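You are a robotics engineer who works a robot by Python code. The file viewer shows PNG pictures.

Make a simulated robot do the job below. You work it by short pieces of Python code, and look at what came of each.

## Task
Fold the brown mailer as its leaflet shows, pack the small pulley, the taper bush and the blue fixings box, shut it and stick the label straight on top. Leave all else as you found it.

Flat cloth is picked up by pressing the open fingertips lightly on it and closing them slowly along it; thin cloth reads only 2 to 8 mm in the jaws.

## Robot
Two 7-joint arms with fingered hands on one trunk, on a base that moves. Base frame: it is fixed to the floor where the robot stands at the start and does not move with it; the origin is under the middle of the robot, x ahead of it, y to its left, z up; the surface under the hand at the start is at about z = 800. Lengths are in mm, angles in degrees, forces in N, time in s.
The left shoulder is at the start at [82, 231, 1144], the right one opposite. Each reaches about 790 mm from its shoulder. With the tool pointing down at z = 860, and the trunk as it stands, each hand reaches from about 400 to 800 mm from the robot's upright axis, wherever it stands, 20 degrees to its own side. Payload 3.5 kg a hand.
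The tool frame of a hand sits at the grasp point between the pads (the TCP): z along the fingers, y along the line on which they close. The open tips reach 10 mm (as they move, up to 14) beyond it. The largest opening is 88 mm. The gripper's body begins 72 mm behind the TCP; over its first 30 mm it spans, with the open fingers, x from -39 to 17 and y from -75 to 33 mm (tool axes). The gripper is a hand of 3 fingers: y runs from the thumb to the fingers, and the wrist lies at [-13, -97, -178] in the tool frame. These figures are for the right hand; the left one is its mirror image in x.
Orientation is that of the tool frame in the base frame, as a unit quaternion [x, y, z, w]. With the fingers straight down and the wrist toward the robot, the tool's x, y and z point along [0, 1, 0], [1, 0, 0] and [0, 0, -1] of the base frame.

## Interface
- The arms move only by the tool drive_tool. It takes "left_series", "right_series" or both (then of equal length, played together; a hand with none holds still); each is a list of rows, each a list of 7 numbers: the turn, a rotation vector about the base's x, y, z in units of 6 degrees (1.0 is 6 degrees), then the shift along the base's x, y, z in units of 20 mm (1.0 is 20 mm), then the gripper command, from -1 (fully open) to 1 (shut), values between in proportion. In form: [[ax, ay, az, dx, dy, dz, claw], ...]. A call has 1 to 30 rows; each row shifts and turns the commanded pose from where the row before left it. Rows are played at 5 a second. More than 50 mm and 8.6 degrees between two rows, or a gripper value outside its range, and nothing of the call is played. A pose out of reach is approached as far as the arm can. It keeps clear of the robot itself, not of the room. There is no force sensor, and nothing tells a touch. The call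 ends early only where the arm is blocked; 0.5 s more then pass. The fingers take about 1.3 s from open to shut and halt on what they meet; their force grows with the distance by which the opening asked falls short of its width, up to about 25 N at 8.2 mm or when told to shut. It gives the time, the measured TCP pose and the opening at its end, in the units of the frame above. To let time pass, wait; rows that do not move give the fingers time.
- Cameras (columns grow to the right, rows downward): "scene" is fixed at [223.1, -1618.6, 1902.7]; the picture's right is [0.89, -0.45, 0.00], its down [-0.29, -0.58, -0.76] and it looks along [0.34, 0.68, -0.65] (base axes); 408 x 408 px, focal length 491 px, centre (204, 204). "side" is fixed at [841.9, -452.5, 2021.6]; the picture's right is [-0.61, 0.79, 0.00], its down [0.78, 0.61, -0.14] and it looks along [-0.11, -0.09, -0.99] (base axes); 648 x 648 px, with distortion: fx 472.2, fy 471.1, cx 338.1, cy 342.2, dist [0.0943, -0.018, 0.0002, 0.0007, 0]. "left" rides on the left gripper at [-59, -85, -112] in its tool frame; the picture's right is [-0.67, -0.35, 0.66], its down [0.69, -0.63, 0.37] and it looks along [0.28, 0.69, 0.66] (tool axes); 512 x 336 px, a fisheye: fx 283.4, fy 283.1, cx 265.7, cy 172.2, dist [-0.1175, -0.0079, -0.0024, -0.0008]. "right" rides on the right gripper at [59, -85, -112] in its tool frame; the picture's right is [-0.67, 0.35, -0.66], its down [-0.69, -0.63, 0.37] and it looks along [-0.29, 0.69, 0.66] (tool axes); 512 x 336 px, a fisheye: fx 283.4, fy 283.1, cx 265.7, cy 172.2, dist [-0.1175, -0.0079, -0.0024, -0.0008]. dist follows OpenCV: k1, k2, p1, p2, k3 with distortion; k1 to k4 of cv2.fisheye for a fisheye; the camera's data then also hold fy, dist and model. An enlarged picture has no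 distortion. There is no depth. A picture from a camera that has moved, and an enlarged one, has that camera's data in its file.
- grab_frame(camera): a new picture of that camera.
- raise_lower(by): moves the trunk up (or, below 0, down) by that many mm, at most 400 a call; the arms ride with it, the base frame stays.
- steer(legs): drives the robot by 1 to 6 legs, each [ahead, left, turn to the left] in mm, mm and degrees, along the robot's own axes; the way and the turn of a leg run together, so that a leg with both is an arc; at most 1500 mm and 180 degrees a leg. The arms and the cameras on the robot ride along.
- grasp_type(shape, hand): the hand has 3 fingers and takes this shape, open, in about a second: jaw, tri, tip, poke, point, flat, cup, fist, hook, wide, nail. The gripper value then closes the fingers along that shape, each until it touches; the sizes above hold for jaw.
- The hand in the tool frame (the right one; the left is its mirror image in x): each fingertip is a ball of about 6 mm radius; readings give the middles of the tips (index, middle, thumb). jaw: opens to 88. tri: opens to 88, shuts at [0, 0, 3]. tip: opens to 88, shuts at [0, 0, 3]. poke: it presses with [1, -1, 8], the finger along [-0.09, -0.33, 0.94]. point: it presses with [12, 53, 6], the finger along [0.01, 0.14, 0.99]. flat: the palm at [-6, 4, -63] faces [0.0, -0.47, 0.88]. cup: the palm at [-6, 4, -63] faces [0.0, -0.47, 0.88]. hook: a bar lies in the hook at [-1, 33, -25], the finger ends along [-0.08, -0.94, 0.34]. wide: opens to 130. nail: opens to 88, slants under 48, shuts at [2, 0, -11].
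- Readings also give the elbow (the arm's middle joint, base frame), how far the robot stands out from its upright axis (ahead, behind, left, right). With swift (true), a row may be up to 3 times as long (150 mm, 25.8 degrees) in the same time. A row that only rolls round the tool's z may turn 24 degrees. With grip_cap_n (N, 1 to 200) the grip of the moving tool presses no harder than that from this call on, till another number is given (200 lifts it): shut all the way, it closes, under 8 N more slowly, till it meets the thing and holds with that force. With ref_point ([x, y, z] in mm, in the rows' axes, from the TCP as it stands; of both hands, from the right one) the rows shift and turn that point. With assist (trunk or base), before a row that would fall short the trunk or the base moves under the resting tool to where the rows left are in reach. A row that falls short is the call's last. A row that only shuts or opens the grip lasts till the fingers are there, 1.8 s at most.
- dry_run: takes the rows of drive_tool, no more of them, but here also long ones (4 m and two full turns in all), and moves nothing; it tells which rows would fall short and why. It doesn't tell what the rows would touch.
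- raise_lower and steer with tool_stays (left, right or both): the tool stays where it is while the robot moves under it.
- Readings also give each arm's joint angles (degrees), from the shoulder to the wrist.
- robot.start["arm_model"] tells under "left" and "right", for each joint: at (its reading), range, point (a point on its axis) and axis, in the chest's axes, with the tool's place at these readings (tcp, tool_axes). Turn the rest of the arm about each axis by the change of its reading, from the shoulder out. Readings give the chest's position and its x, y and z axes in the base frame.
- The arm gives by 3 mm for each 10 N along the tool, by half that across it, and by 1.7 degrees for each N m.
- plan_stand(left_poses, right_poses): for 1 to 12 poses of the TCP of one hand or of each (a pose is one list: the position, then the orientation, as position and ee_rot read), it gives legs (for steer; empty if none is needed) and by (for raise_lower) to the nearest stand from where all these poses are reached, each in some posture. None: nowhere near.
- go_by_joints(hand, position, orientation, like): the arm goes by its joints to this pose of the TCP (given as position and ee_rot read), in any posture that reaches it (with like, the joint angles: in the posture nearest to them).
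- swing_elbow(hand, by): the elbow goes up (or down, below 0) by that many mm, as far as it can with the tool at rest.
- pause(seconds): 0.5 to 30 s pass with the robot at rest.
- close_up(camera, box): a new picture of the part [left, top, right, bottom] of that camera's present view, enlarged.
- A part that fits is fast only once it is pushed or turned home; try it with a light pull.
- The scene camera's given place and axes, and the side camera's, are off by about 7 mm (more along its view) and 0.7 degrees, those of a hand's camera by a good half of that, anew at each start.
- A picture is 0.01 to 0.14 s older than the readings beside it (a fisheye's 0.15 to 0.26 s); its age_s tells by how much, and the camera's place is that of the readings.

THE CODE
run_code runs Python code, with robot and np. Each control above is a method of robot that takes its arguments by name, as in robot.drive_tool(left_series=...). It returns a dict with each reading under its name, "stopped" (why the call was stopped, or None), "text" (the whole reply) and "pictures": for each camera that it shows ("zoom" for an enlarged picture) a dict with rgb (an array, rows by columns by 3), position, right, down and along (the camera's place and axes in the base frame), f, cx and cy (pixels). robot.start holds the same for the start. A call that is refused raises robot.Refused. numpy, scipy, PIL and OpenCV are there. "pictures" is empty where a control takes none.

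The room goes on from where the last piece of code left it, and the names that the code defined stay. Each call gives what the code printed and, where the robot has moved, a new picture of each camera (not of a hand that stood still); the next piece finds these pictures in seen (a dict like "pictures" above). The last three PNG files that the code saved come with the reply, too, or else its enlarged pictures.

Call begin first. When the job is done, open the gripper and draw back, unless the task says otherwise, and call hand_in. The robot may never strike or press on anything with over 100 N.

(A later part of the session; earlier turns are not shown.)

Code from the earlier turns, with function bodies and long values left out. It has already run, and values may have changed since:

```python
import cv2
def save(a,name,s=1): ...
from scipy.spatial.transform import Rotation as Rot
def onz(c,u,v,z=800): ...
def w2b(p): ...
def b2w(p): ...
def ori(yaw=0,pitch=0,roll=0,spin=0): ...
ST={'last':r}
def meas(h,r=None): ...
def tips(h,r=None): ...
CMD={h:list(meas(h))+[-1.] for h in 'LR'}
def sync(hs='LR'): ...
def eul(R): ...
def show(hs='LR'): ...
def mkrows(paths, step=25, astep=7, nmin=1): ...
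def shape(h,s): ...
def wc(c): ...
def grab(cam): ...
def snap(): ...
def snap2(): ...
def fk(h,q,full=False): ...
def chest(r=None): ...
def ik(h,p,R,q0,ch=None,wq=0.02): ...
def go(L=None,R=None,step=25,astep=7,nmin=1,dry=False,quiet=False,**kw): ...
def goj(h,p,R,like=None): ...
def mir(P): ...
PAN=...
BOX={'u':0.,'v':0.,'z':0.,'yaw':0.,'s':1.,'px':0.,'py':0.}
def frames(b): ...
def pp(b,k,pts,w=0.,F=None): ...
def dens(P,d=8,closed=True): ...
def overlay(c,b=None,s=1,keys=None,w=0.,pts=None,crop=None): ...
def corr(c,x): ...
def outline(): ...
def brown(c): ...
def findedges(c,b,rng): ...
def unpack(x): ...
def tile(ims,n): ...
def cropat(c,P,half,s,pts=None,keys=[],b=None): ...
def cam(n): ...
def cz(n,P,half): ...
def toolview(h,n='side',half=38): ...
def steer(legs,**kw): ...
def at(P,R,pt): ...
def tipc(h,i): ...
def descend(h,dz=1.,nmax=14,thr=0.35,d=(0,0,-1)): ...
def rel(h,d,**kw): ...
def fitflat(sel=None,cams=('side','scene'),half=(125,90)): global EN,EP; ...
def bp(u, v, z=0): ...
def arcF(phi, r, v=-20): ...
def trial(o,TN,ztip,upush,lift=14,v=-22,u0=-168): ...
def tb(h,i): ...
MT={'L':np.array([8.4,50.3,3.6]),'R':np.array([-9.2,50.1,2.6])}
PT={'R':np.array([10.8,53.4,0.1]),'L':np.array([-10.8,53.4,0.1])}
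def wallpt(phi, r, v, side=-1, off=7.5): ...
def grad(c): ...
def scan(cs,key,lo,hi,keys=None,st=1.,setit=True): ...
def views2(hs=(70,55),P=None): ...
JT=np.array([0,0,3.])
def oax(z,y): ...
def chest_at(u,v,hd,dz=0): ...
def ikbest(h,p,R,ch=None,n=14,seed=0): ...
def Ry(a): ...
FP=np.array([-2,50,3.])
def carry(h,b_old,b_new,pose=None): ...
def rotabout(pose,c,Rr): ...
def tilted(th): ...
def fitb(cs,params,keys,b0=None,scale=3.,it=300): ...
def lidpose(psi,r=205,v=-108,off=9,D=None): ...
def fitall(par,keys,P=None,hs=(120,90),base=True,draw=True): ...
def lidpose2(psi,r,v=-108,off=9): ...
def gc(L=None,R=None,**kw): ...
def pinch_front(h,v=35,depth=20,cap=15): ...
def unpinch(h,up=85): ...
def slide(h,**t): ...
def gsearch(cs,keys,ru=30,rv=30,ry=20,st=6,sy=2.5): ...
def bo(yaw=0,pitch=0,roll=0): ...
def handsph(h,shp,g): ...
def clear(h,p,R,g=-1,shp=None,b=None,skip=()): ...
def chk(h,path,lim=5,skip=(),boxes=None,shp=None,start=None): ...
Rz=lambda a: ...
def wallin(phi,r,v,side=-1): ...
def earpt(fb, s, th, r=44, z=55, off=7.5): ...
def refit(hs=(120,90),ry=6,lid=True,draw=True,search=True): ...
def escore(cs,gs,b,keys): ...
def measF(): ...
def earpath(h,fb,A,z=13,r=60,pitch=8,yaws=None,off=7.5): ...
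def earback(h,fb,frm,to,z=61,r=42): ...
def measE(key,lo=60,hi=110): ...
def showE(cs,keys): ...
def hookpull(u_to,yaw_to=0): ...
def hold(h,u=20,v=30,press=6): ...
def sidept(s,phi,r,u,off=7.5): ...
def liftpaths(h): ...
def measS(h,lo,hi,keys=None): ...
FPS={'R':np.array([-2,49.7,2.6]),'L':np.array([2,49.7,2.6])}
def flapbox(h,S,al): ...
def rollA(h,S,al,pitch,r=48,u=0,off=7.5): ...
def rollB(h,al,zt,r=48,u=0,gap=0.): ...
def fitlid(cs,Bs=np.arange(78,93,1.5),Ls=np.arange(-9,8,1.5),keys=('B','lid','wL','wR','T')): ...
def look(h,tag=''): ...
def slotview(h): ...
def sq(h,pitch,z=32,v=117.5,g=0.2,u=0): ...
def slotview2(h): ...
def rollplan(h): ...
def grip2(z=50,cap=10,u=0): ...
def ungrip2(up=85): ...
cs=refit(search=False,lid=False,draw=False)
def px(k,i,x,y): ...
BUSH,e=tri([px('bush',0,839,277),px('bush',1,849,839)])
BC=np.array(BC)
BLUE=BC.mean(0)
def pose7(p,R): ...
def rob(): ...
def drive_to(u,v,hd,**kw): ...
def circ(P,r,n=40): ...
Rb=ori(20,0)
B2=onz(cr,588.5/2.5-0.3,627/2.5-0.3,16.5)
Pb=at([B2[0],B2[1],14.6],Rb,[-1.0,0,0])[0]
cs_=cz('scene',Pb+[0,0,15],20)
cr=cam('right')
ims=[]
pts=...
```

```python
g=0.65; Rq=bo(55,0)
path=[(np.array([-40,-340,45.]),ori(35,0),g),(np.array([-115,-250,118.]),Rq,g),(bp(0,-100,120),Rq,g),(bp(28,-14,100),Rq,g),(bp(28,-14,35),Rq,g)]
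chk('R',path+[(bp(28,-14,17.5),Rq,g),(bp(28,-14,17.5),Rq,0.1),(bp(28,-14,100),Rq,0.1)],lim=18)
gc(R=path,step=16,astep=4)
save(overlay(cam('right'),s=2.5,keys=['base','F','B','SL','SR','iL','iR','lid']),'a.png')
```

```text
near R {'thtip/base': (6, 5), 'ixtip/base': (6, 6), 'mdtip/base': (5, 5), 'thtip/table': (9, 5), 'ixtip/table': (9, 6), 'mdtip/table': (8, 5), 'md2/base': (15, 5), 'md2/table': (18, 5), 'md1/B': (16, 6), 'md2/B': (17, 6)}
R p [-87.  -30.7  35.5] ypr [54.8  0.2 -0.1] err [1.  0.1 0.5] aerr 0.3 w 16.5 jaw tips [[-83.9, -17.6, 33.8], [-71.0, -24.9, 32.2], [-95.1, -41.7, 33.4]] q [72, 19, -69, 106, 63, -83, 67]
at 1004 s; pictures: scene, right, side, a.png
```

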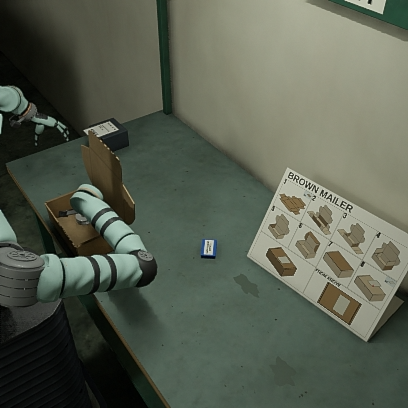

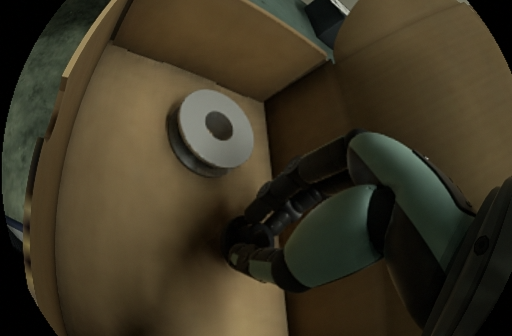

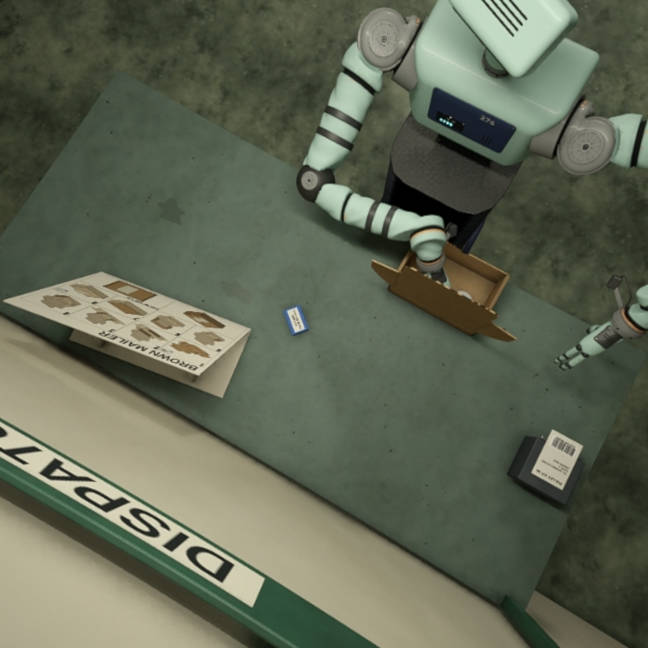

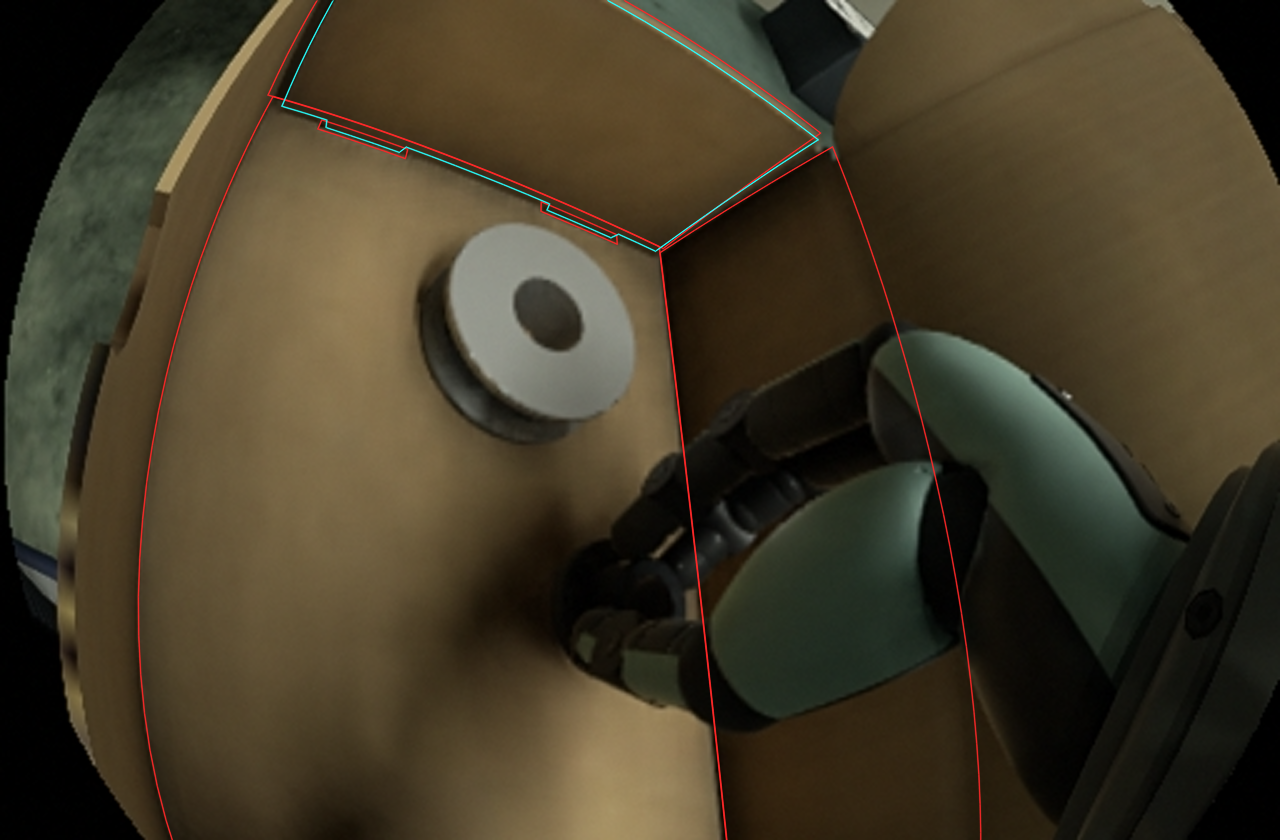

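```python
go(R=[(bp(34,-5,28),Rq,g),(bp(34,-5,18.3),Rq,g)],step=4)
go(R=(bp(34,-5,18.3),Rq,0.15),nmin=3)
go(R=[(bp(34,-5,45),Rq,0.15),(bp(15,-30,115),Rq,0.15)],step=15)
c1=cam('right')
Rl=ori(-40,0); Pl=at([BLUE[0],BLUE[1],10.5],Rl,[-1.5,0,0])[0]
path=[(bp(-5,-150,130),Rq,-0.6),(np.array([-90,-330,130.]),ori(30,0),-0.6),(np.array([70,-360,110.]),ori(-10,0),-0.6),(Pl+[0,0,30],Rl,-0.6)]
chk('R',path,lim=24)
gc(R=path)
cr=cam('right')
save(tile([cv2.resize(c1['rgb'],None,fx=1.8,fy=1.8),overlay(cr,s=1.8,keys=[],pts=np.vstack([BC,tips('R')]))],2),'a.png')
```

```text
R p [-81.  -22.1  20. ] ypr [54.8  0.2 -0.1] err [ 0.9 -0.3  1.7] aerr 0.3 w 16.8 jaw tips [[-78.0, -9.0, 18.3], [-65.0, -16.3, 16.7], [-89.1, -33.1, 17.9]] q [71, 17, -70, 102, 61, -80, 65]
R p [-80.5 -21.5  17.8] ypr [54.8  0.2 -0.1] err [ 1.4  0.4 -0.5] aerr 0.3 w 36.0 jaw tips [[-71.0, 0.9, 14.1], [-57.8, -6.3, 14.4], [-94.8, -42.0, 15.9]] q [71, 17, -70, 102, 61, -80, 65]
R p [-99.  -46.6 114. ] ypr [54.8  0.2 -0.1] err [ 2.1  0.1 -1. ] aerr 0.3 w 36.6 jaw tips [[-89.4, -24.2, 110.3], [-76.3, -31.4, 110.6], [-113.8, -67.3, 112.4]] q [80, 24, -64, 115, 76, -93, 76]
near R {}
R p [ 152.6 -307.5   39.5] ypr [-40.    0.   -0.4] err [ 0.4  1.4 -1. ] aerr 0.4 w 70.6 jaw tips [[187.3, -330.3, 35.4], [176.5, -342.1, 35.7], [121.5, -280.5, 37.3]] q [75, 33, -60, 74, 70, -113, 129]
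at 1020 s; pictures: scene, right, side, a.png
```

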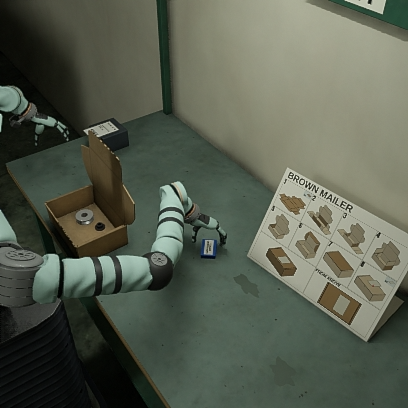

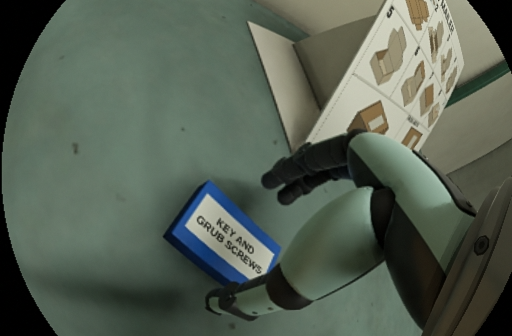

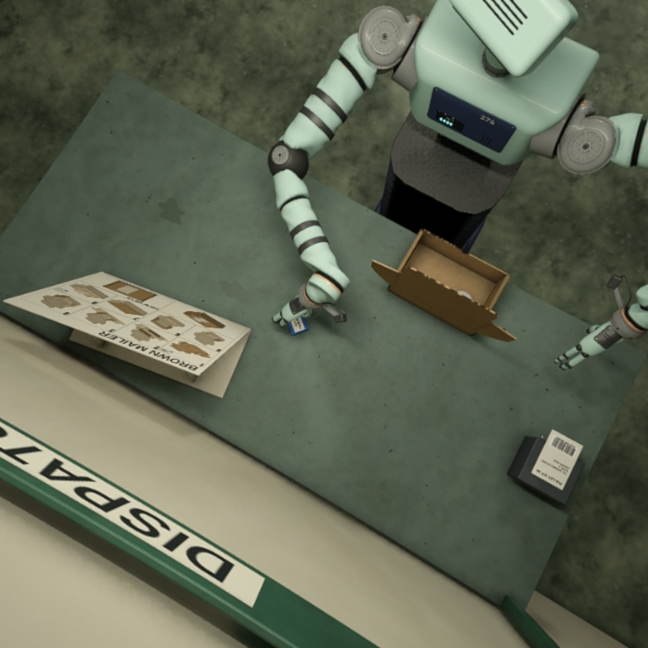

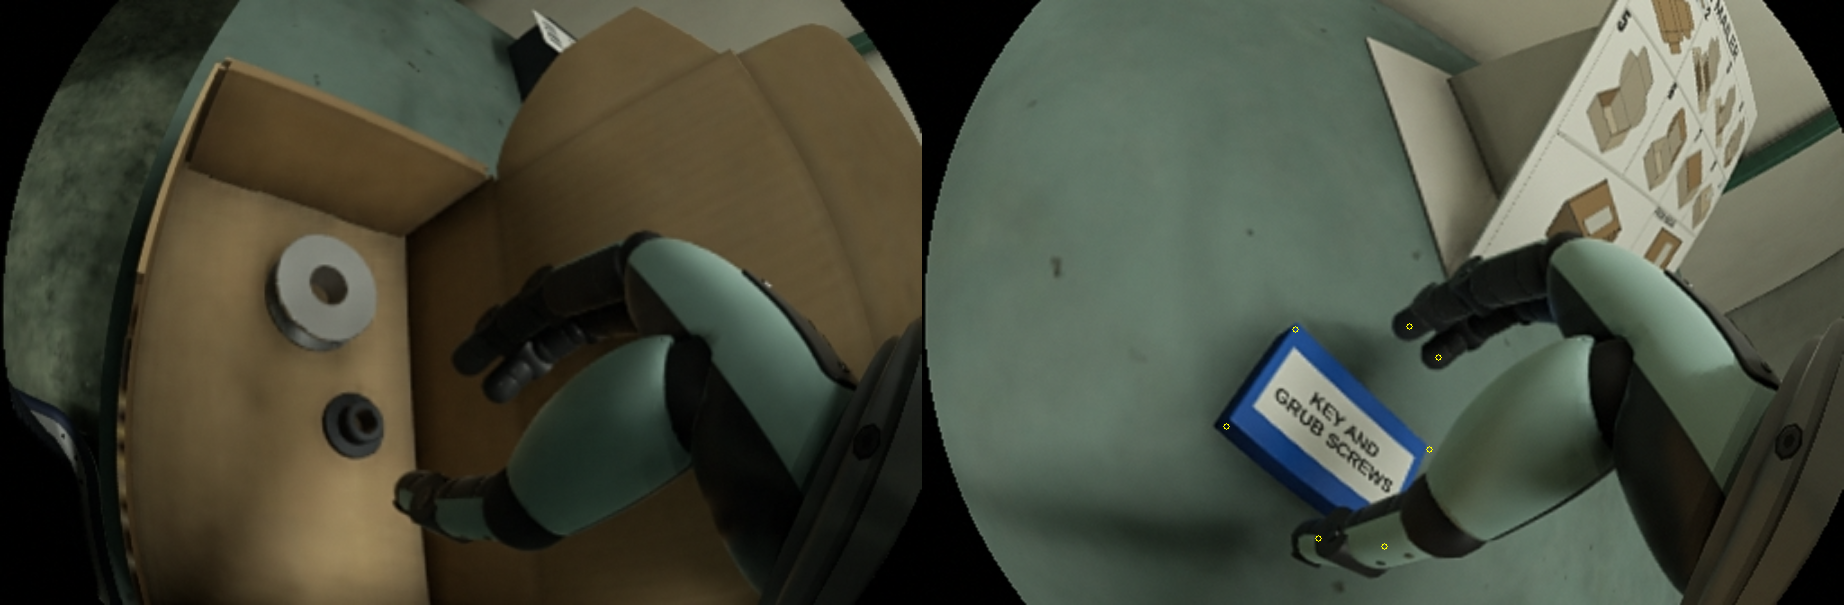

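```python
Pl=Pl+[0,-1,0]; Pl[2]=12.3
gc(R=(Pl,Rl,-0.6),step=8)
go(R=(Pl,Rl,-0.2),nmin=2,quiet=True)
g=0.15
go(R=(Pl,Rl,g),nmin=3,grip_cap_n=12)
go(R=(Pl+[0,0,25],Rl,g),step=7)
save(tile([cv2.resize(cam('right')['rgb'],None,fx=1.8,fy=1.8),cv2.resize(cz('scene',Pl+[0,0,25],26)['rgb'],(605,605))],2),'a.png')
```

```text
R p [ 152.2 -310.5   12.7] ypr [-40.    0.1  -0.3] err [-0.1 -0.6  0.4] aerr 0.3 w 70.6 jaw tips [[186.8, -333.4, 8.6], [176.0, -345.1, 8.9], [121.0, -283.6, 10.4]] q [73, 32, -62, 72, 66, -108, 128]
R p [ 152.2 -310.6   12.9] ypr [-40.    0.1  -0.3] err [-0.1 -0.7  0.6] aerr 0.3 w 40.5 jaw tips [[176.3, -324.3, 9.2], [168.9, -335.4, 10.1], [132.9, -293.9, 11.5]] q [73, 32, -62, 72, 66, -108, 128]
R p [ 152.9 -310.2   37. ] ypr [-40.    0.1  -0.3] err [ 0.7 -0.2 -0.3] aerr 0.3 w 40.2 jaw tips [[176.6, -323.5, 33.5], [167.8, -334.7, 34.4], [133.4, -293.9, 34.6]] q [74, 33, -60, 74, 69, -112, 129]
at 1031 s; pictures: scene, right, side, a.png
```

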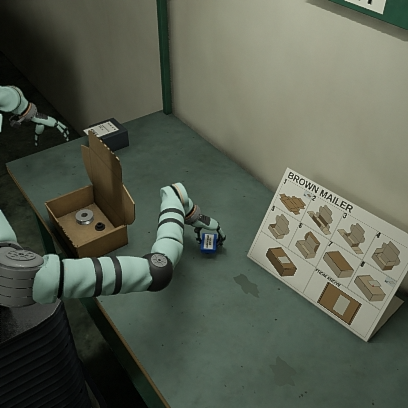

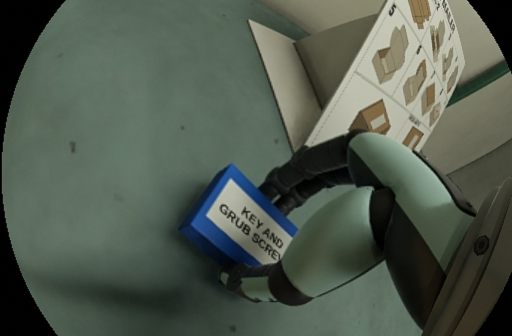

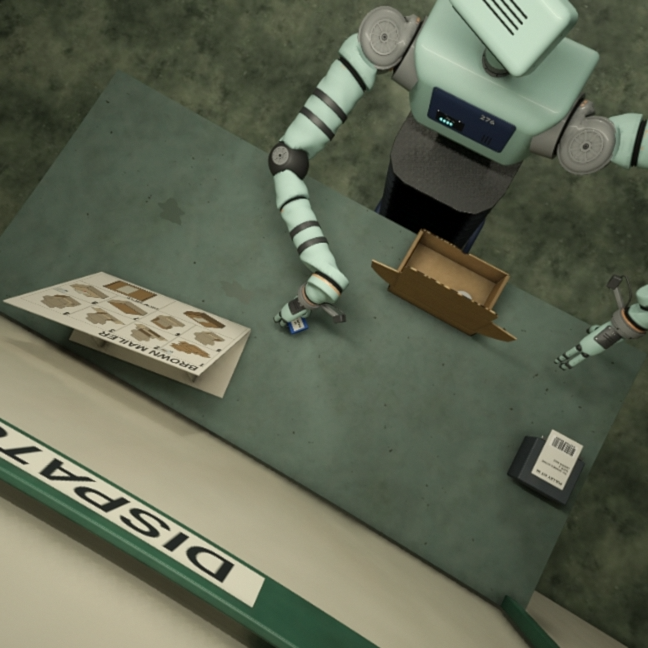

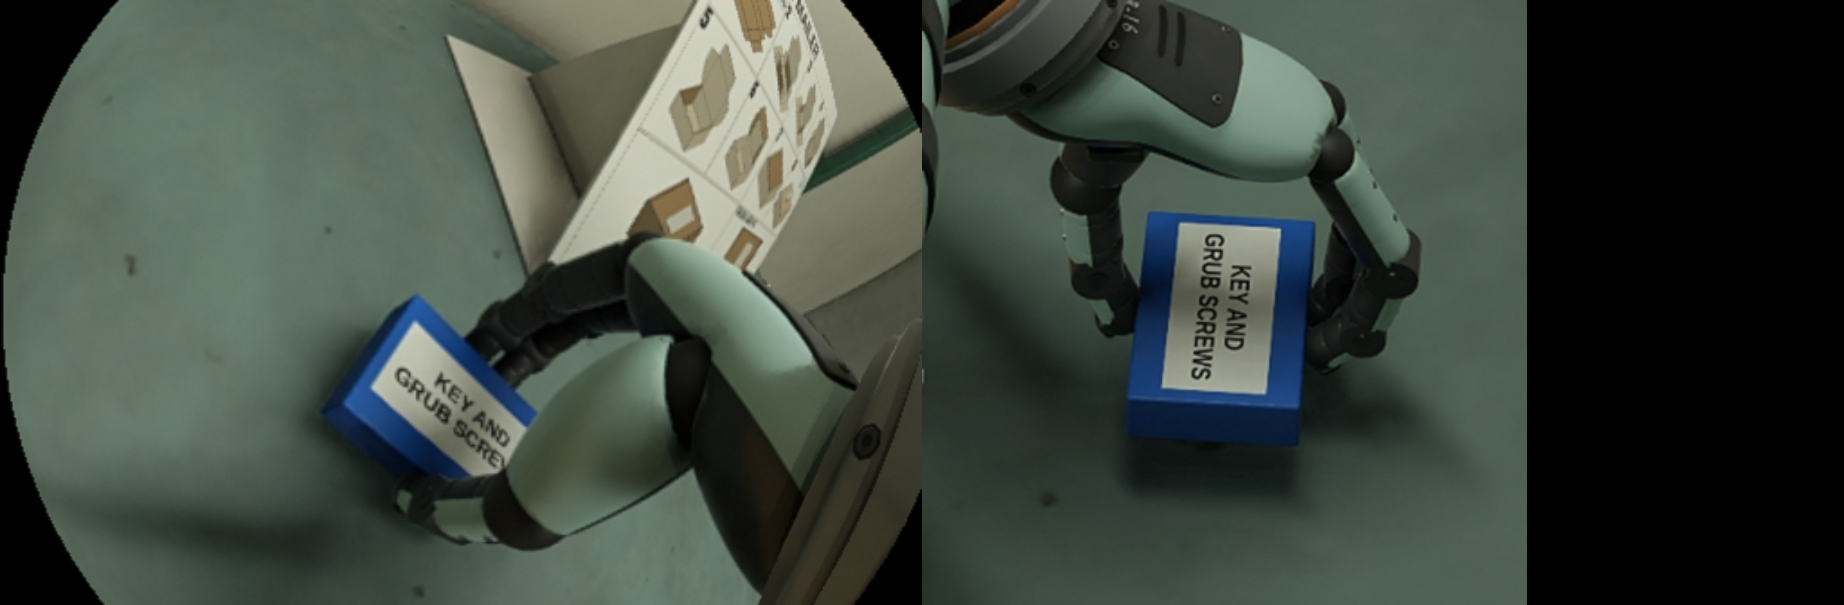

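```python
Rq=bo(86,0)
path=[(np.array([60,-370,70.]),ori(-10,0),g),(np.array([-90,-340,115.]),ori(45,0),g),(bp(-8,-170,122),bo(80,0),g),(bp(6,-60,115),Rq,g),(bp(8,-59,35),Rq,g)]
chk('R',path+[(bp(8,-59,15),Rq,g),(bp(8,-59,15),Rq,-0.4),(bp(8,-59,100),Rq,-0.4)],lim=20)
gc(R=path,step=18,astep=5)
print('elbow',b2w(ST['last']['right_elbow']))
save(overlay(cam('right'),s=2.5,keys=['base','F','B','SL','SR','iL','iR','lid']),'a.png')
```

```text
near R {'th2/iR': (10, 7), 'th1/rR': (11, 7), 'th1/iR': (9, 6), 'th2/rR': (12, 7), 'th1/eBR': (13, 7), 'th1/SR': (16, 7), 'thtip/base': (4, 5), 'ixtip/base': (3, 5), 'mdtip/base': (3, 6), 'th1/eFR': (15, 6), 'thtip/table': (7, 5), 'ixtip/table': (6, 5), 'mdtip/table': (6, 5), 'ix2/base': (20, 5), 'md2/base': (14, 5), 'md2/table': (17, 5), 'th2/eFR': (16, 6), 'thtip/eFR': (17, 6), 'th2/eBR': (13, 7), 'thtip/eBR': (14, 6), 'th2/SR': (16, 6), 'thtip/SR': (17, 6), 'thtip/iR': (11, 7), 'thtip/rR': (13, 7)}
R p [-106.9  -75.1   35.7] ypr [85.6  0.1  0.1] err [1.3 0.7 0.7] aerr 0.2 w 40.3 jaw tips [[-108.3, -49.0, 32.5], [-96.9, -48.3, 33.3], [-109.0, -101.2, 33.3]] q [70, 29, -67, 109, 83, -69, 22]
elbow [-136.5 -455.8  196.7]
at 1043 s; pictures: scene, right, side, a.png
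```

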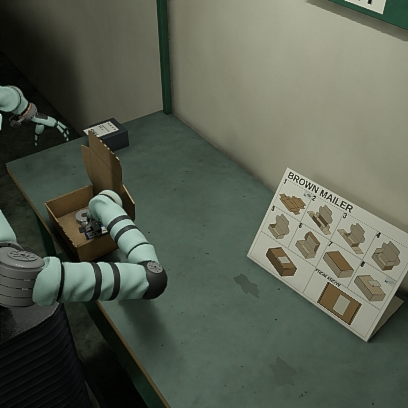

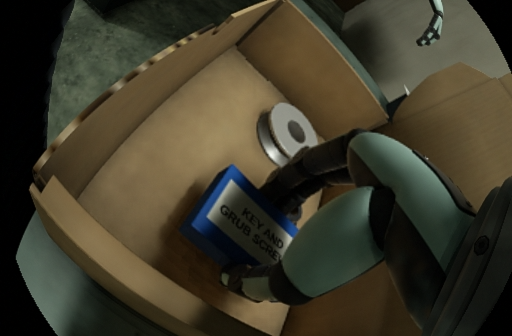

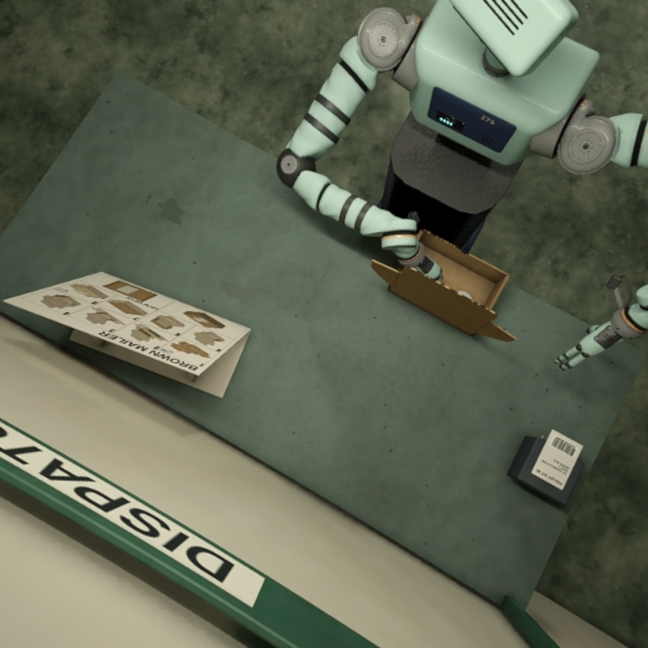

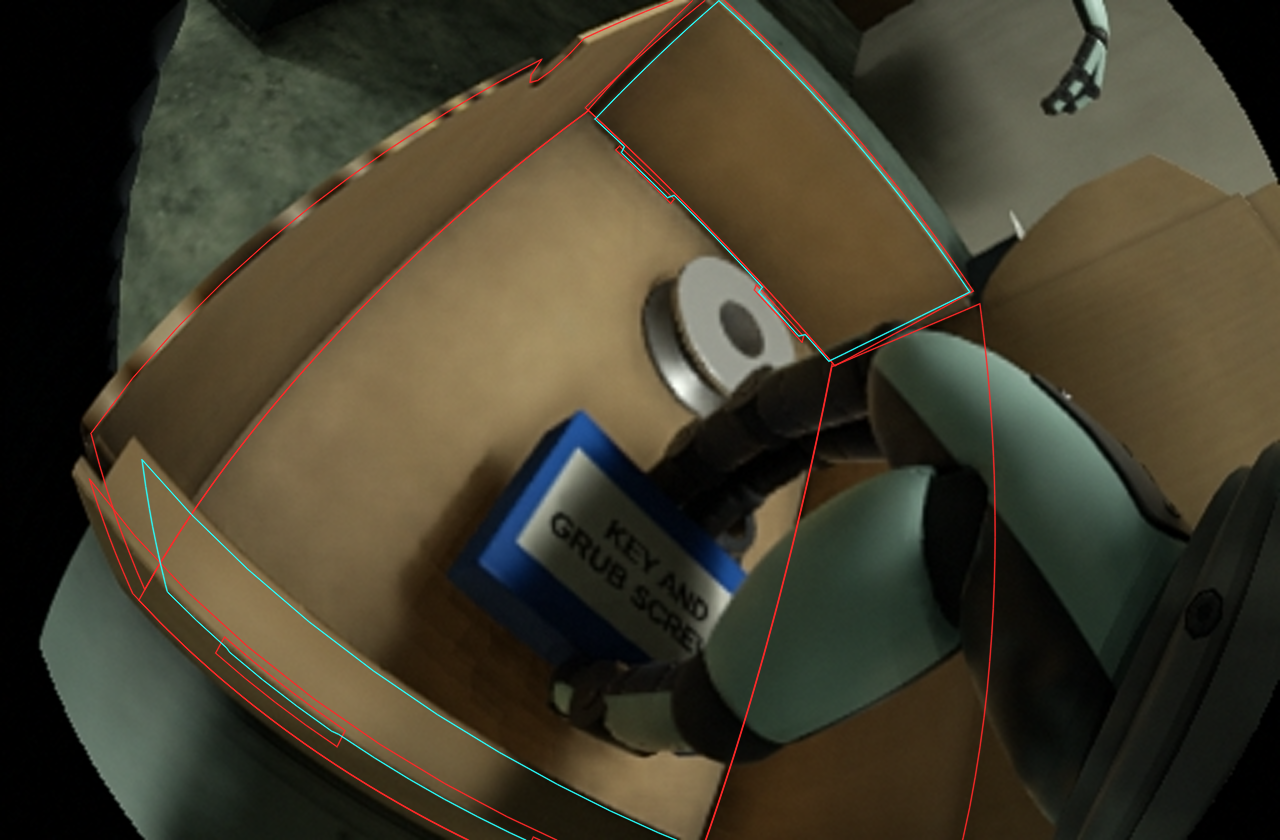

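```python
go(R=(bp(8,-60,15.3),Rq,g),step=4)
go(R=(bp(8,-60,15.3),Rq,-0.32),nmin=3)
go(R=[(bp(8,-60,45),Rq,-0.32),(bp(0,-60,120),Rq,-0.32)],step=15)
c1=cam('right')
gc(R=[(bp(-15,-160,150),bo(70,0),-1),(np.array([-120,-330,160.]),ori(40,0),-1)])
drive_to(-620,-17,0); show('LR')
cs=refit(draw=False)
save(tile([cv2.resize(c1['rgb'],None,fx=1.8,fy=1.8),overlay(cs[1],s=1.5),overlay(cs[0],s=1.)],2),'a.png'); print(BOX)
```

```text
R p [-107.5  -74.9   15.4] ypr [85.6  0.1  0.1] err [0.7 1.8 0.1] aerr 0.2 w 40.3 jaw tips [[-110.8, -47.7, 12.4], [-96.8, -48.4, 12.9], [-108.1, -100.7, 13.2]] q [68, 29, -68, 108, 80, -68, 21]
R p [-107.4  -74.8   15.7] ypr [85.6  0.1  0.1] err [0.8 1.9 0.4] aerr 0.2 w 57.9 jaw tips [[-110.0, -40.0, 13.0], [-96.4, -40.8, 13.5], [-110.2, -111.0, 12.8]] q [68, 29, -68, 108, 80, -68, 21]
R p [-114.8  -74.6  120. ] ypr [85.6  0.1 -0. ] err [ 1.4  2.1 -0. ] aerr 0.1 w 58.2 jaw tips [[-117.4, -39.8, 117.3], [-103.8, -40.6, 117.8], [-117.6, -110.8, 117.1]] q [80, 32, -62, 115, 94, -75, 31]
['right hand would fall short: row 7 (row 7: joint 4, 6 at its end (1 is at the shoulder); short by 39.0 mm and 8.0 degrees; another posture of the arm reaches the last pose; with assist the robot looks for a place from which the rows are in reach)']
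Traceback (most recent call last):
  File "code118", line 5, in <module>
    gc(R=[(bp(-15,-160,150),bo(70,0),-1),(np.array([-120,-330,160.]),ori(40,0),-1)])
    ~~^^^^^^^^^^^^^^^^^^^^^^^^^^^^^^^^^^^^^^^^^^^^^^^^^^^^^^^^^^^^^^^^^^^^^^^^^^^^^^
  File "code56", line 7, in gc
    print([l for l in r['text'].split('\n') if 'fingertips' not in l]); raise RuntimeError('dry run short')
                                                                        ^^^^^^^^^^^^^^^^^^^^^^^^^^^^^^^^^^^
RuntimeError: dry run short
at 1052 s; pictures: scene, right, side
```

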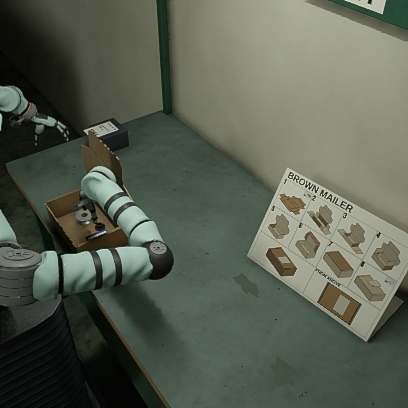

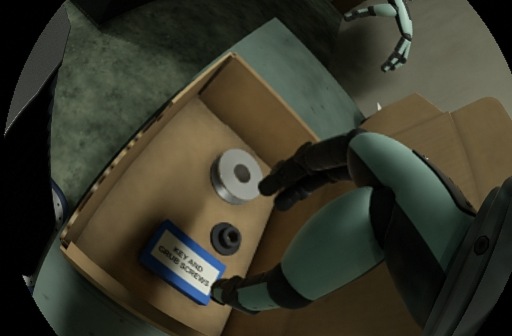

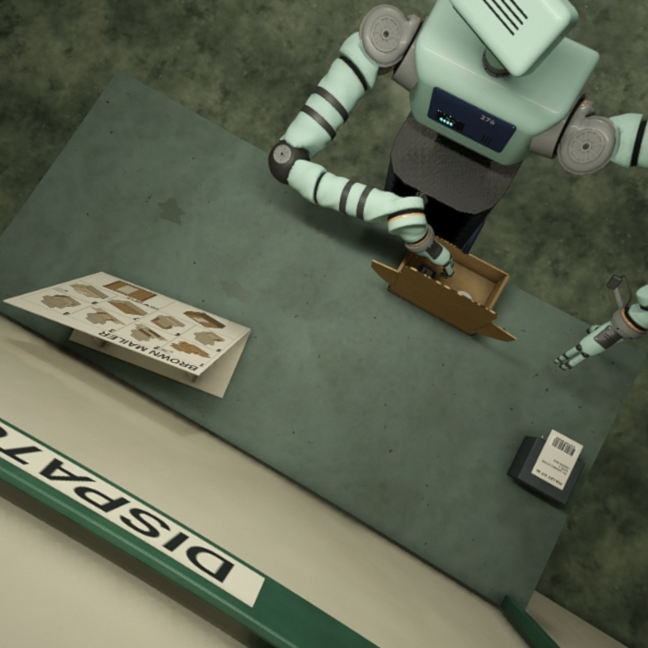

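```python
gc(R=(bp(-8,-130,140),bo(78,0),-0.32))
drive_to(-620,-17,0); CMD['R'][2]=-0.32
gc(R=[(np.array([-190,-140,150.]),ori(60,0),-1),(np.array([-150,-300,150.]),ori(40,0),-1)],L=[(np.array([-180,380,165.]),ori(-20,0),-1),(np.array([-150,300,150.]),ori(-35,0),-1)])
cs=refit(draw=False)
save(tile([overlay(cs[1],s=2),overlay(cs[0],s=1.25)],2),'a.png'); print({k:round(v,1) for k,v in BOX.items()})
print({k:PAN[k][:3] for k in ('B','lid','T','wL','wR','F')}); print(PT,FP,FPS,MT,JT)
```

```text
R p [-124.  -146.4  140.1] ypr [77.7  0.2  0. ] err [0.6 0.2 0.1] aerr 0.2 w 58.2 jaw tips [[-121.7, -111.6, 137.4], [-108.4, -114.3, 137.9], [-131.7, -181.9, 137.2]] q [78, 47, -60, 128, 94, -76, 41]
robot at [-622.6  -15.8] 0.0 None []
L p [-148.6  298.3  149.4] ypr [-34.8  -0.2  -0. ] err [ 1.4 -1.7 -0.6] aerr 0.2 w 79.3 jaw tips [[-111.0, 265.9, 147.1], [-104.0, 277.7, 144.9], [-190.0, 327.3, 148.7]] q [62, 100, -55, 119, 109, -49, 15]
R p [-148.7 -300.2  148.5] ypr [39.7  0.1  0.3] err [ 1.3 -0.2 -1.5] aerr 0.4 w 88.1 jaw tips [[-113.0, -264.8, 147.0], [-103.7, -275.8, 145.7], [-187.1, -332.7, 147.6]] q [54, 94, -44, 120, 108, -55, 17]
gs 1.35 -115.87015355372229 -16.667780564631208 -0.3140628998771777
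fit {'u': -116.0, 'v': -16.8, 'yaw': -0.4} 0.562
fit {'B': 85.0, 'lid': 1.2} 0.52
F 86.0
{'u': -116.0, 'v': -16.8, 'z': np.float64(0.0), 'yaw': -0.4, 's': np.float64(1.0), 'px': 0.0, 'py': 0.0, 'F': 86.0, 'B': 85.0, 'lid': 1.2, 'T': 0.0, 'eFL': 90, 'eBL': 90, 'wL': 0.0, 'SL': 89.5, 'rL': 90, 'iL': 90, 'eFR': 90, 'eBR': 90, 'wR': 0.6, 'SR': 89.5, 'rR': 90, 'iR': 90}
{'B': ('base', (78, 0), (0, -1)), 'lid': ('B', (155.5, 0), (0, -1)), 'T': ('lid', (309, 0), (0, -1)), 'wL': ('lid', (0, 112), (1, 0)), 'wR': ('lid', (0, -112), (-1, 0)), 'F': ('base', (-78, 0), (0, 1))}
{'R': array([10.8, 53.4,  0.1]), 'L': array([-10.8,  53.4,   0.1])} [-2. 50.  3.] {'R': array([-2. , 49.7,  2.6]), 'L': array([ 2. , 49.7,  2.6])} {'L': array([ 8.4, 50.3,  3.6]), 'R': array([-9.2, 50.1,  2.6])} [0. 0. 3.]
at 1069 s; pictures: scene, right, left, side, a.png
```

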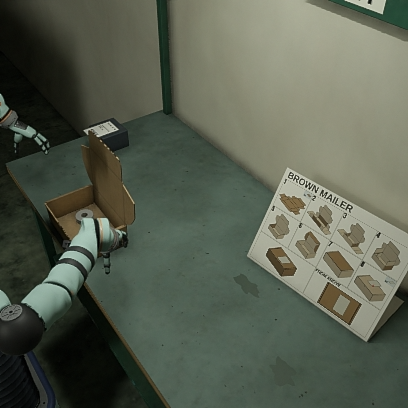

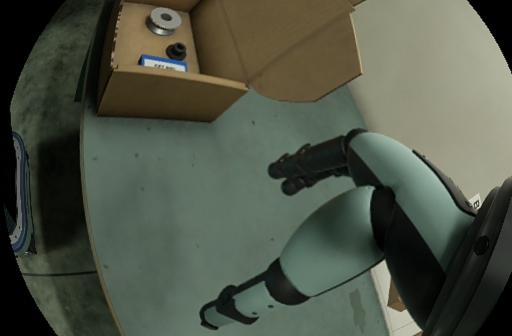

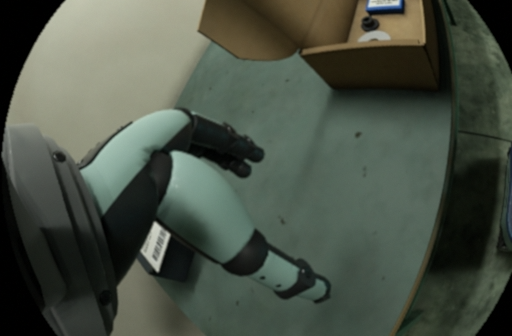

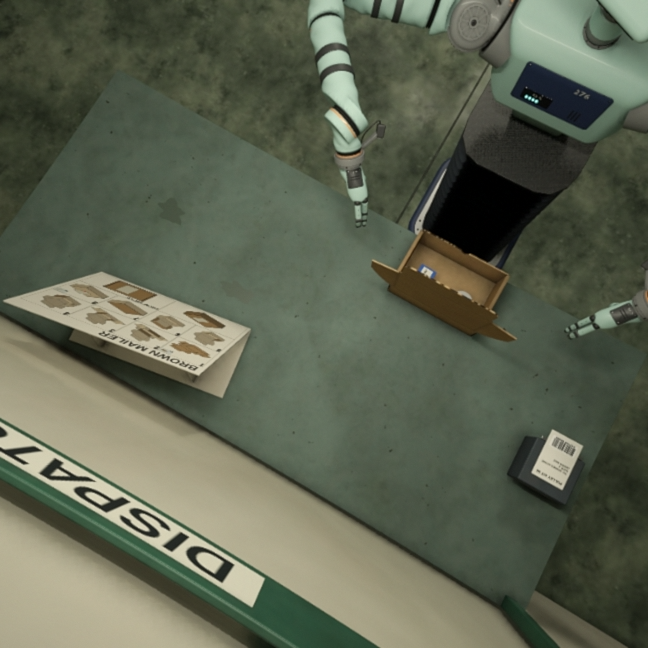

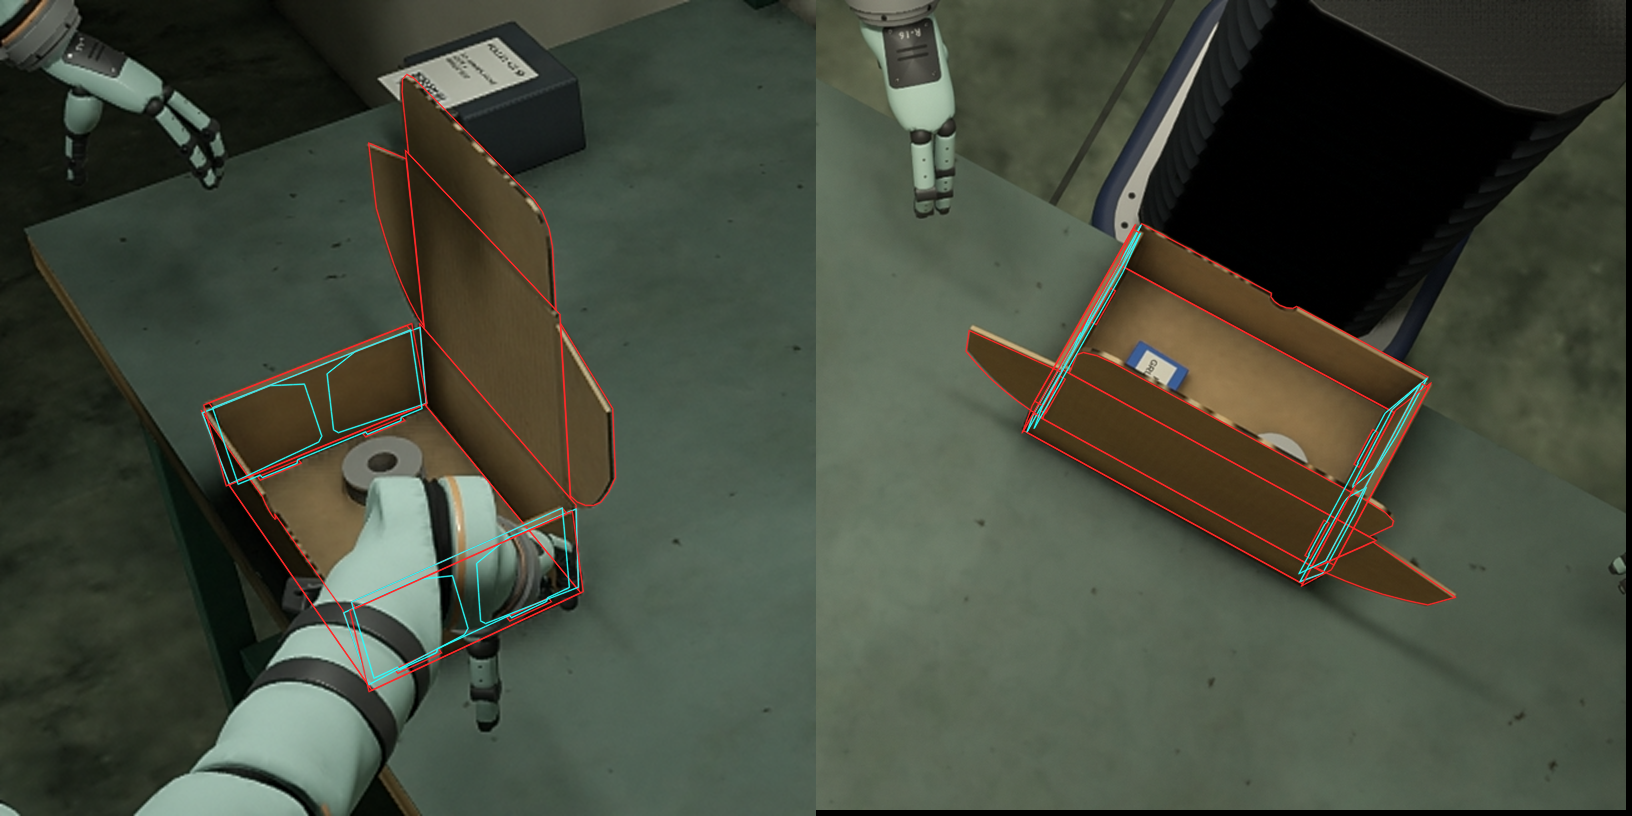

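```python
def hh(pL,pR,sL,sR):
    NL,PL_,rL=handsph('L',sL,pL[2]); NR,PR_,rR=handsph('R',sR,pR[2])
    A=pL[0]+pL[1].apply(PL_); B=pR[0]+pR[1].apply(PR_)
    D=np.linalg.norm(A[:,None]-B[None],axis=2)-rL[:,None]-rR[None]; i,j=np.unravel_index(D.argmin(),D.shape)
    return round(float(D.min())),NL[i],NR[j]
def bx(**k): b=dict(BOX); b.update(k); return b
def Rb_(): return Rot.from_euler('z',BOX['yaw'],degrees=True)
def hor(az,el,roll,side):
    # fingers along azimuth az, elevation el; back of the hand (+y) horizontal (away from the robot), rolled up by roll
    a,e,r=np.radians([az,el,roll]); z=np.array([np.cos(a)*np.cos(e),np.sin(a)*np.cos(e),np.sin(e)])
    y0=side*np.array([-np.sin(a),np.cos(a),0]); up=side*np.cross(z,y0)
    return Rb_()*oax(z,np.cos(r)*y0+np.sin(r)*up)
bT=bx(B=89,lid=4)
RbL=hor(-52,4,30,1)
Pback=pp(bT,'lid',[(295,5)],7.5)[0]
pL=at(Pback,RbL,PT['L'])+(-1,)
print('back',Pback,{k:round(v) for k,v in clear('L',pL[0],pL[1],-1,'point',bx(B=89,lid=4,T=95)).items()})
ch=chest_at(*rob()); print(ikbest('L',pL[0],pL[1],ch,n=8)[:3])
RpR=bo(12,-12)
for th in (0,30,60,90,105):
    b=bx(B=89,lid=4,T=th); P=pp(b,'T',[(309+56,-12)],-7.5)[0]; pR=at(P,RpR,PT['R'])+(-1,)
    print(th,P.round(),{k:round(v) for k,v in clear('R',pR[0],pR[1],-1,'point',b).items() if v<10},hh(pL,pR,'point','point'),ikbest('R',pR[0],pR[1],ch,n=6)[:2])
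```

```text
back [-51.3 -12.2 218.2] {('flange', 'F'): 22, ('wrist', 'F'): 9, ('ix2', 'lid'): 16, ('ixtip', 'lid'): 0, ('palm', 'T'): 20, ('th2', 'T'): 24, ('thtip', 'T'): 13, ('ix1', 'T'): 12, ('ix2', 'T'): 9, ('ixtip', 'T'): 6}
[(37, [75, 38, -92, 107, 98, 98, -27]), (15, [18, -8, -20, 105, -60, -7, 123]), (9, [16, -14, -16, 105, -155, 3, -152])]
0 [-40. -29. 289.] {('ix2', 'T'): 0, ('ixtip', 'T'): -1} (62, 'ixtip', 'ixtip') [(24, [131, 47, -97, 88, -99, 82, -148]), (22, [126, 48, -89, 88, -107, 89, -150])]
30 [-69. -29. 284.] {('ix2', 'T'): 8, ('ixtip', 'T'): 0} (58, 'ixtip', 'ixtip') [(29, [132, 50, -96, 96, -101, 82, -143]), (28, [126, 50, -87, 96, -109, 89, -144])]
60 [-91. -29. 265.] {('ixtip', 'T'): 0} (50, 'thtip', 'ixtip') [(36, [131, 51, -96, 103, -103, 81, -136]), (34, [124, 52, -87, 103, -111, 88, -138])]
90 [-101.  -29.  237.] {('ixtip', 'T'): 0} (27, 'thtip', 'ixtip') [(36, [129, 51, -96, 108, -107, 78, -131]), (36, [122, 52, -88, 108, -113, 86, -133])]
105 [-100.  -29.  222.] {('ixtip', 'T'): 0} (16, 'thtip', 'ixtip') [(35, [127, 51, -97, 109, -108, 77, -129]), (35, [121, 51, -89, 109, -115, 85, -131])]
at 1069 s; pictures: none, as the robot has not moved
```

```python
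RbL=hor(-52,1,20,1); pL=at(Pback,RbL,PT['L'])+(-1,)
print({k:round(v) for k,v in clear('L',pL[0],pL[1],-1,'point',bx(B=89,lid=4,T=95)).items()},ikbest('L',pL[0],pL[1],ch,n=8)[:3])
q0=np.array(ST['last']['right_joint angles'])
for yw,pit,rl in [(30,-5,0),(45,0,0),(45,-10,0),(20,-10,25),(0,-10,35),(30,0,25)]:
    R_=Rb_()*ori(yw,pit,rl); out=[]
    for th in (0,50,105):
        b=bx(B=89,lid=4,T=th); P=pp(b,'T',[(309+56,-12)],-7.5)[0]; pR=at(P,R_,PT['R'])+(-1,)
        q,e=ik('R',pR[0],pR[1],q0,ch)
        out.append((q.round().astype(int).tolist(),round(e),{k[0]:round(v) for k,v in clear('R',pR[0],pR[1],-1,'point',b).items() if v<6 and k[0]!='ixtip'},hh(pL,pR,'point','point')[0]))
    print(yw,pit,rl,R_.apply([0,0,1]).round(2)); [print('   ',o) for o in out]
```

```text
{('ix2', 'lid'): 17, ('ixtip', 'lid'): 0, ('palm', 'T'): 12, ('th1', 'T'): 24, ('th2', 'T'): 14, ('thtip', 'T'): 6, ('ix1', 'T'): 7, ('ix2', 'T'): 7, ('ixtip', 'T'): 6} [(30, [81, 39, -95, 114, 110, 103, -26]), (22, [21, -1, -27, 112, -35, -29, 122]), (2, [57, 35, -69, 113, -25, -80, -170])]
30 -5 0 [-0.1 -0.  -1. ]
    ([107, 52, -66, 95, 113, -91, 67], 0, {'ix2': -1}, 62)
    ([106, 55, -66, 107, 111, -91, 76], 0, {}, 51)
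    ([99, 55, -66, 114, 103, -90, 80], 0, {}, 10)
45 0 0 [ 0.  0. -1.]
    ([100, 54, -59, 94, 113, -83, 44], 0, {'ix2': -2, 'md1': 5, 'md2': 6}, 62)
    ([98, 58, -59, 107, 110, -82, 53], 0, {}, 51)
    ([91, 58, -59, 114, 101, -80, 56], 0, {}, 10)
45 -10 0 [-0.1 -0.1 -1. ]
    ([107, 49, -64, 84, 124, -95, 44], 0, {'ix2': 1}, 62)
    ([105, 54, -65, 98, 122, -92, 52], 0, {}, 51)
    ([99, 55, -65, 105, 114, -88, 55], 0, {}, 10)
20 -10 25 [-0.3  0.3 -0.9]
    ([102, 56, -63, 93, 121, -80, 76], 0, {'ix2': 0, 'md1': 4, 'md2': 4}, 62)
    ([99, 60, -63, 106, 117, -78, 84], 0, {}, 51)
    ([92, 60, -62, 113, 108, -75, 87], 0, {}, 10)
0 -10 35 [-0.1  0.6 -0.8]
    ([99, 58, -61, 105, 104, -76, 110], 0, {'ix2': -4}, 62)
    ([96, 60, -60, 117, 101, -77, 119], 0, {}, 51)
    ([86, 58, -57, 122, 91, -79, 124], 0, {}, 10)
30 0 25 [-0.2  0.4 -0.9]
    ([94, 58, -57, 96, 116, -72, 59], 0, {'ix2': -1, 'md1': -3, 'md2': -2}, 62)
    ([91, 62, -56, 109, 112, -69, 67], 0, {'md1': 5, 'md2': 5}, 51)
    ([83, 62, -56, 115, 102, -66, 70], 0, {}, 10)
at 1069 s; pictures: none, as the robot has not moved
```

```python
shape('L','point'); shape('R','point')
RbL=hor(-52,1,25,1); RpR=Rb_()*ori(35,-8,5)
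pre=at(Pback+[-40,170,0],RbL,PT['L'])
r=go(L=(pre[0],RbL,-1),dry=True,step=45,astep=8.4)
topR=at(np.array([-110,-110,345.]),RpR,PT['R'])
r=go(R=[(np.array([-170,-260,300.]),RpR,-1),(topR[0],RpR,-1)],dry=True,step=45,astep=8.4)
chk('L',[(pre[0],RbL,-1)],lim=24); chk('R',[(np.array([-170,-260,300.]),RpR,-1),(topR[0],RpR,-1)],lim=24)
```

```text
12 ['every row is in reach']
7 ['every row is in reach']
near L {}
near R {}
at 1075 s; pictures: scene, right, left, side
```

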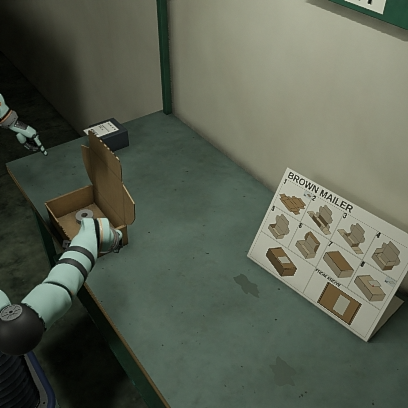

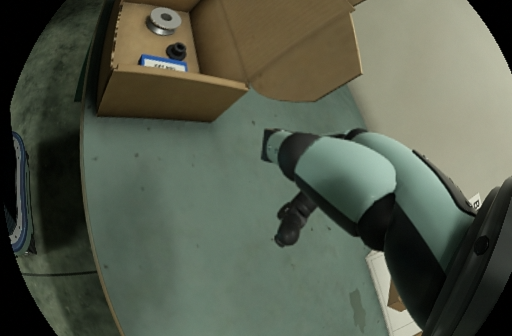

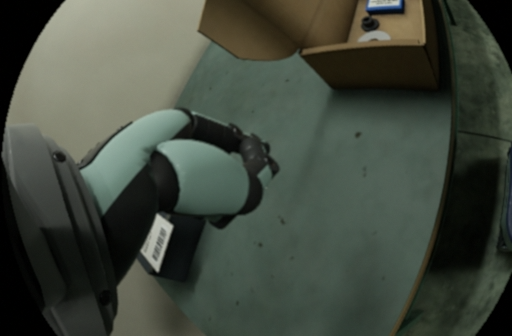

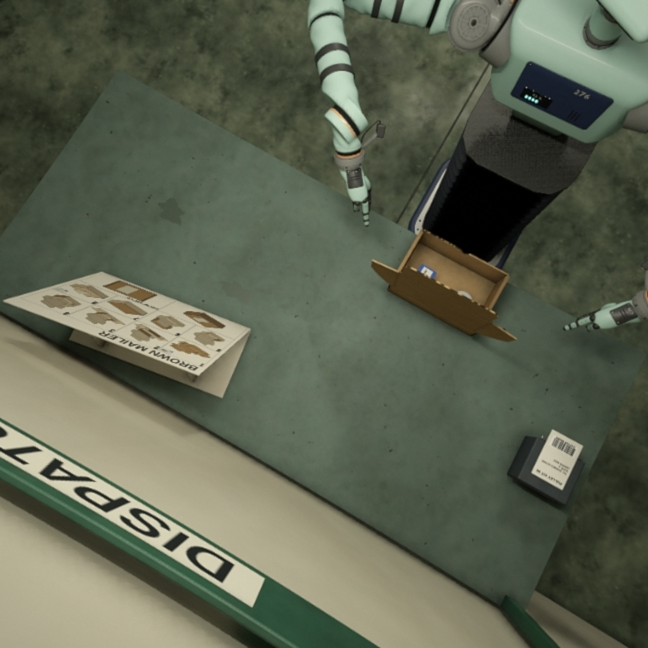

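```python
go(L=(pre[0],RbL,-1))
Pback=pp(bT,'lid',[(295,2)],7.5)[0]; pL=at(Pback,RbL,PT['L'])+(-1,)
chk('L',[pL],lim=15)
gc(L=pL)
P0=pp(BOX,'T',[(309+55,-8)],-7.5-9)[0]
pathR=[(np.array([-170,-260,300.]),RpR,-1),(topR[0],RpR,-1),at(P0+[0,0,50],RpR,PT['R'])+(-1,),at(P0,RpR,PT['R'])+(-1,)]
chk('R',pathR,lim=15)
gc(R=pathR)
cs=[cz('side',bp(20,0,170),130),cz('scene',bp(20,0,170),90)]
save(tile([overlay(cs[1],s=2,keys=['B','lid','T','wL','wR'],pts=[tips('L')[0],tips('R')[0]]),overlay(cs[0],s=1.25,keys=['B','lid','T','wL','wR'])],2),'a.png')
```

```text
L p [-125.6  128.9  186.2] ypr [ 38.1  25.2 -90.7] err [ 0.1 -1.7  0.3] aerr 0.4 w 0.1 point tips [[-93.8, 151.7, 217.0], [-156.1, 165.0, 176.0], [-125.9, 156.5, 211.6]] q [6, 14, -7, 127, 19, -16, 74]
near L {}
L p [-84.8 -45.2 186.3] ypr [ 38.1  25.2 -90.7] err [ 0.9 -2.9  0.4] aerr 0.4 w 0.1 point tips [[-52.9, -22.5, 217.1], [-115.3, -9.1, 176.1], [-85.0, -17.7, 211.7]] q [26, 8, -34, 109, -50, -33, 143]
near R {'ixtip/T': (6, 3), 'ix2/T': (5, 3), 'thtip/T': (5, 3), 'md1/T': (6, 3), 'md2/T': (6, 3)}
R p [-36.  -65.1 289.9] ypr [34.4 -7.7  4.9] err [ 2.3 -0.6 -2.8] aerr 0.4 w 0.1 point tips [[-1.5, -28.6, 282.7], [-29.1, -75.2, 337.0], [-19.0, -37.9, 310.1]] q [100, 44, -57, 79, 116, -96, 54]
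at 1087 s; pictures: scene, right, left, side, a.png
```

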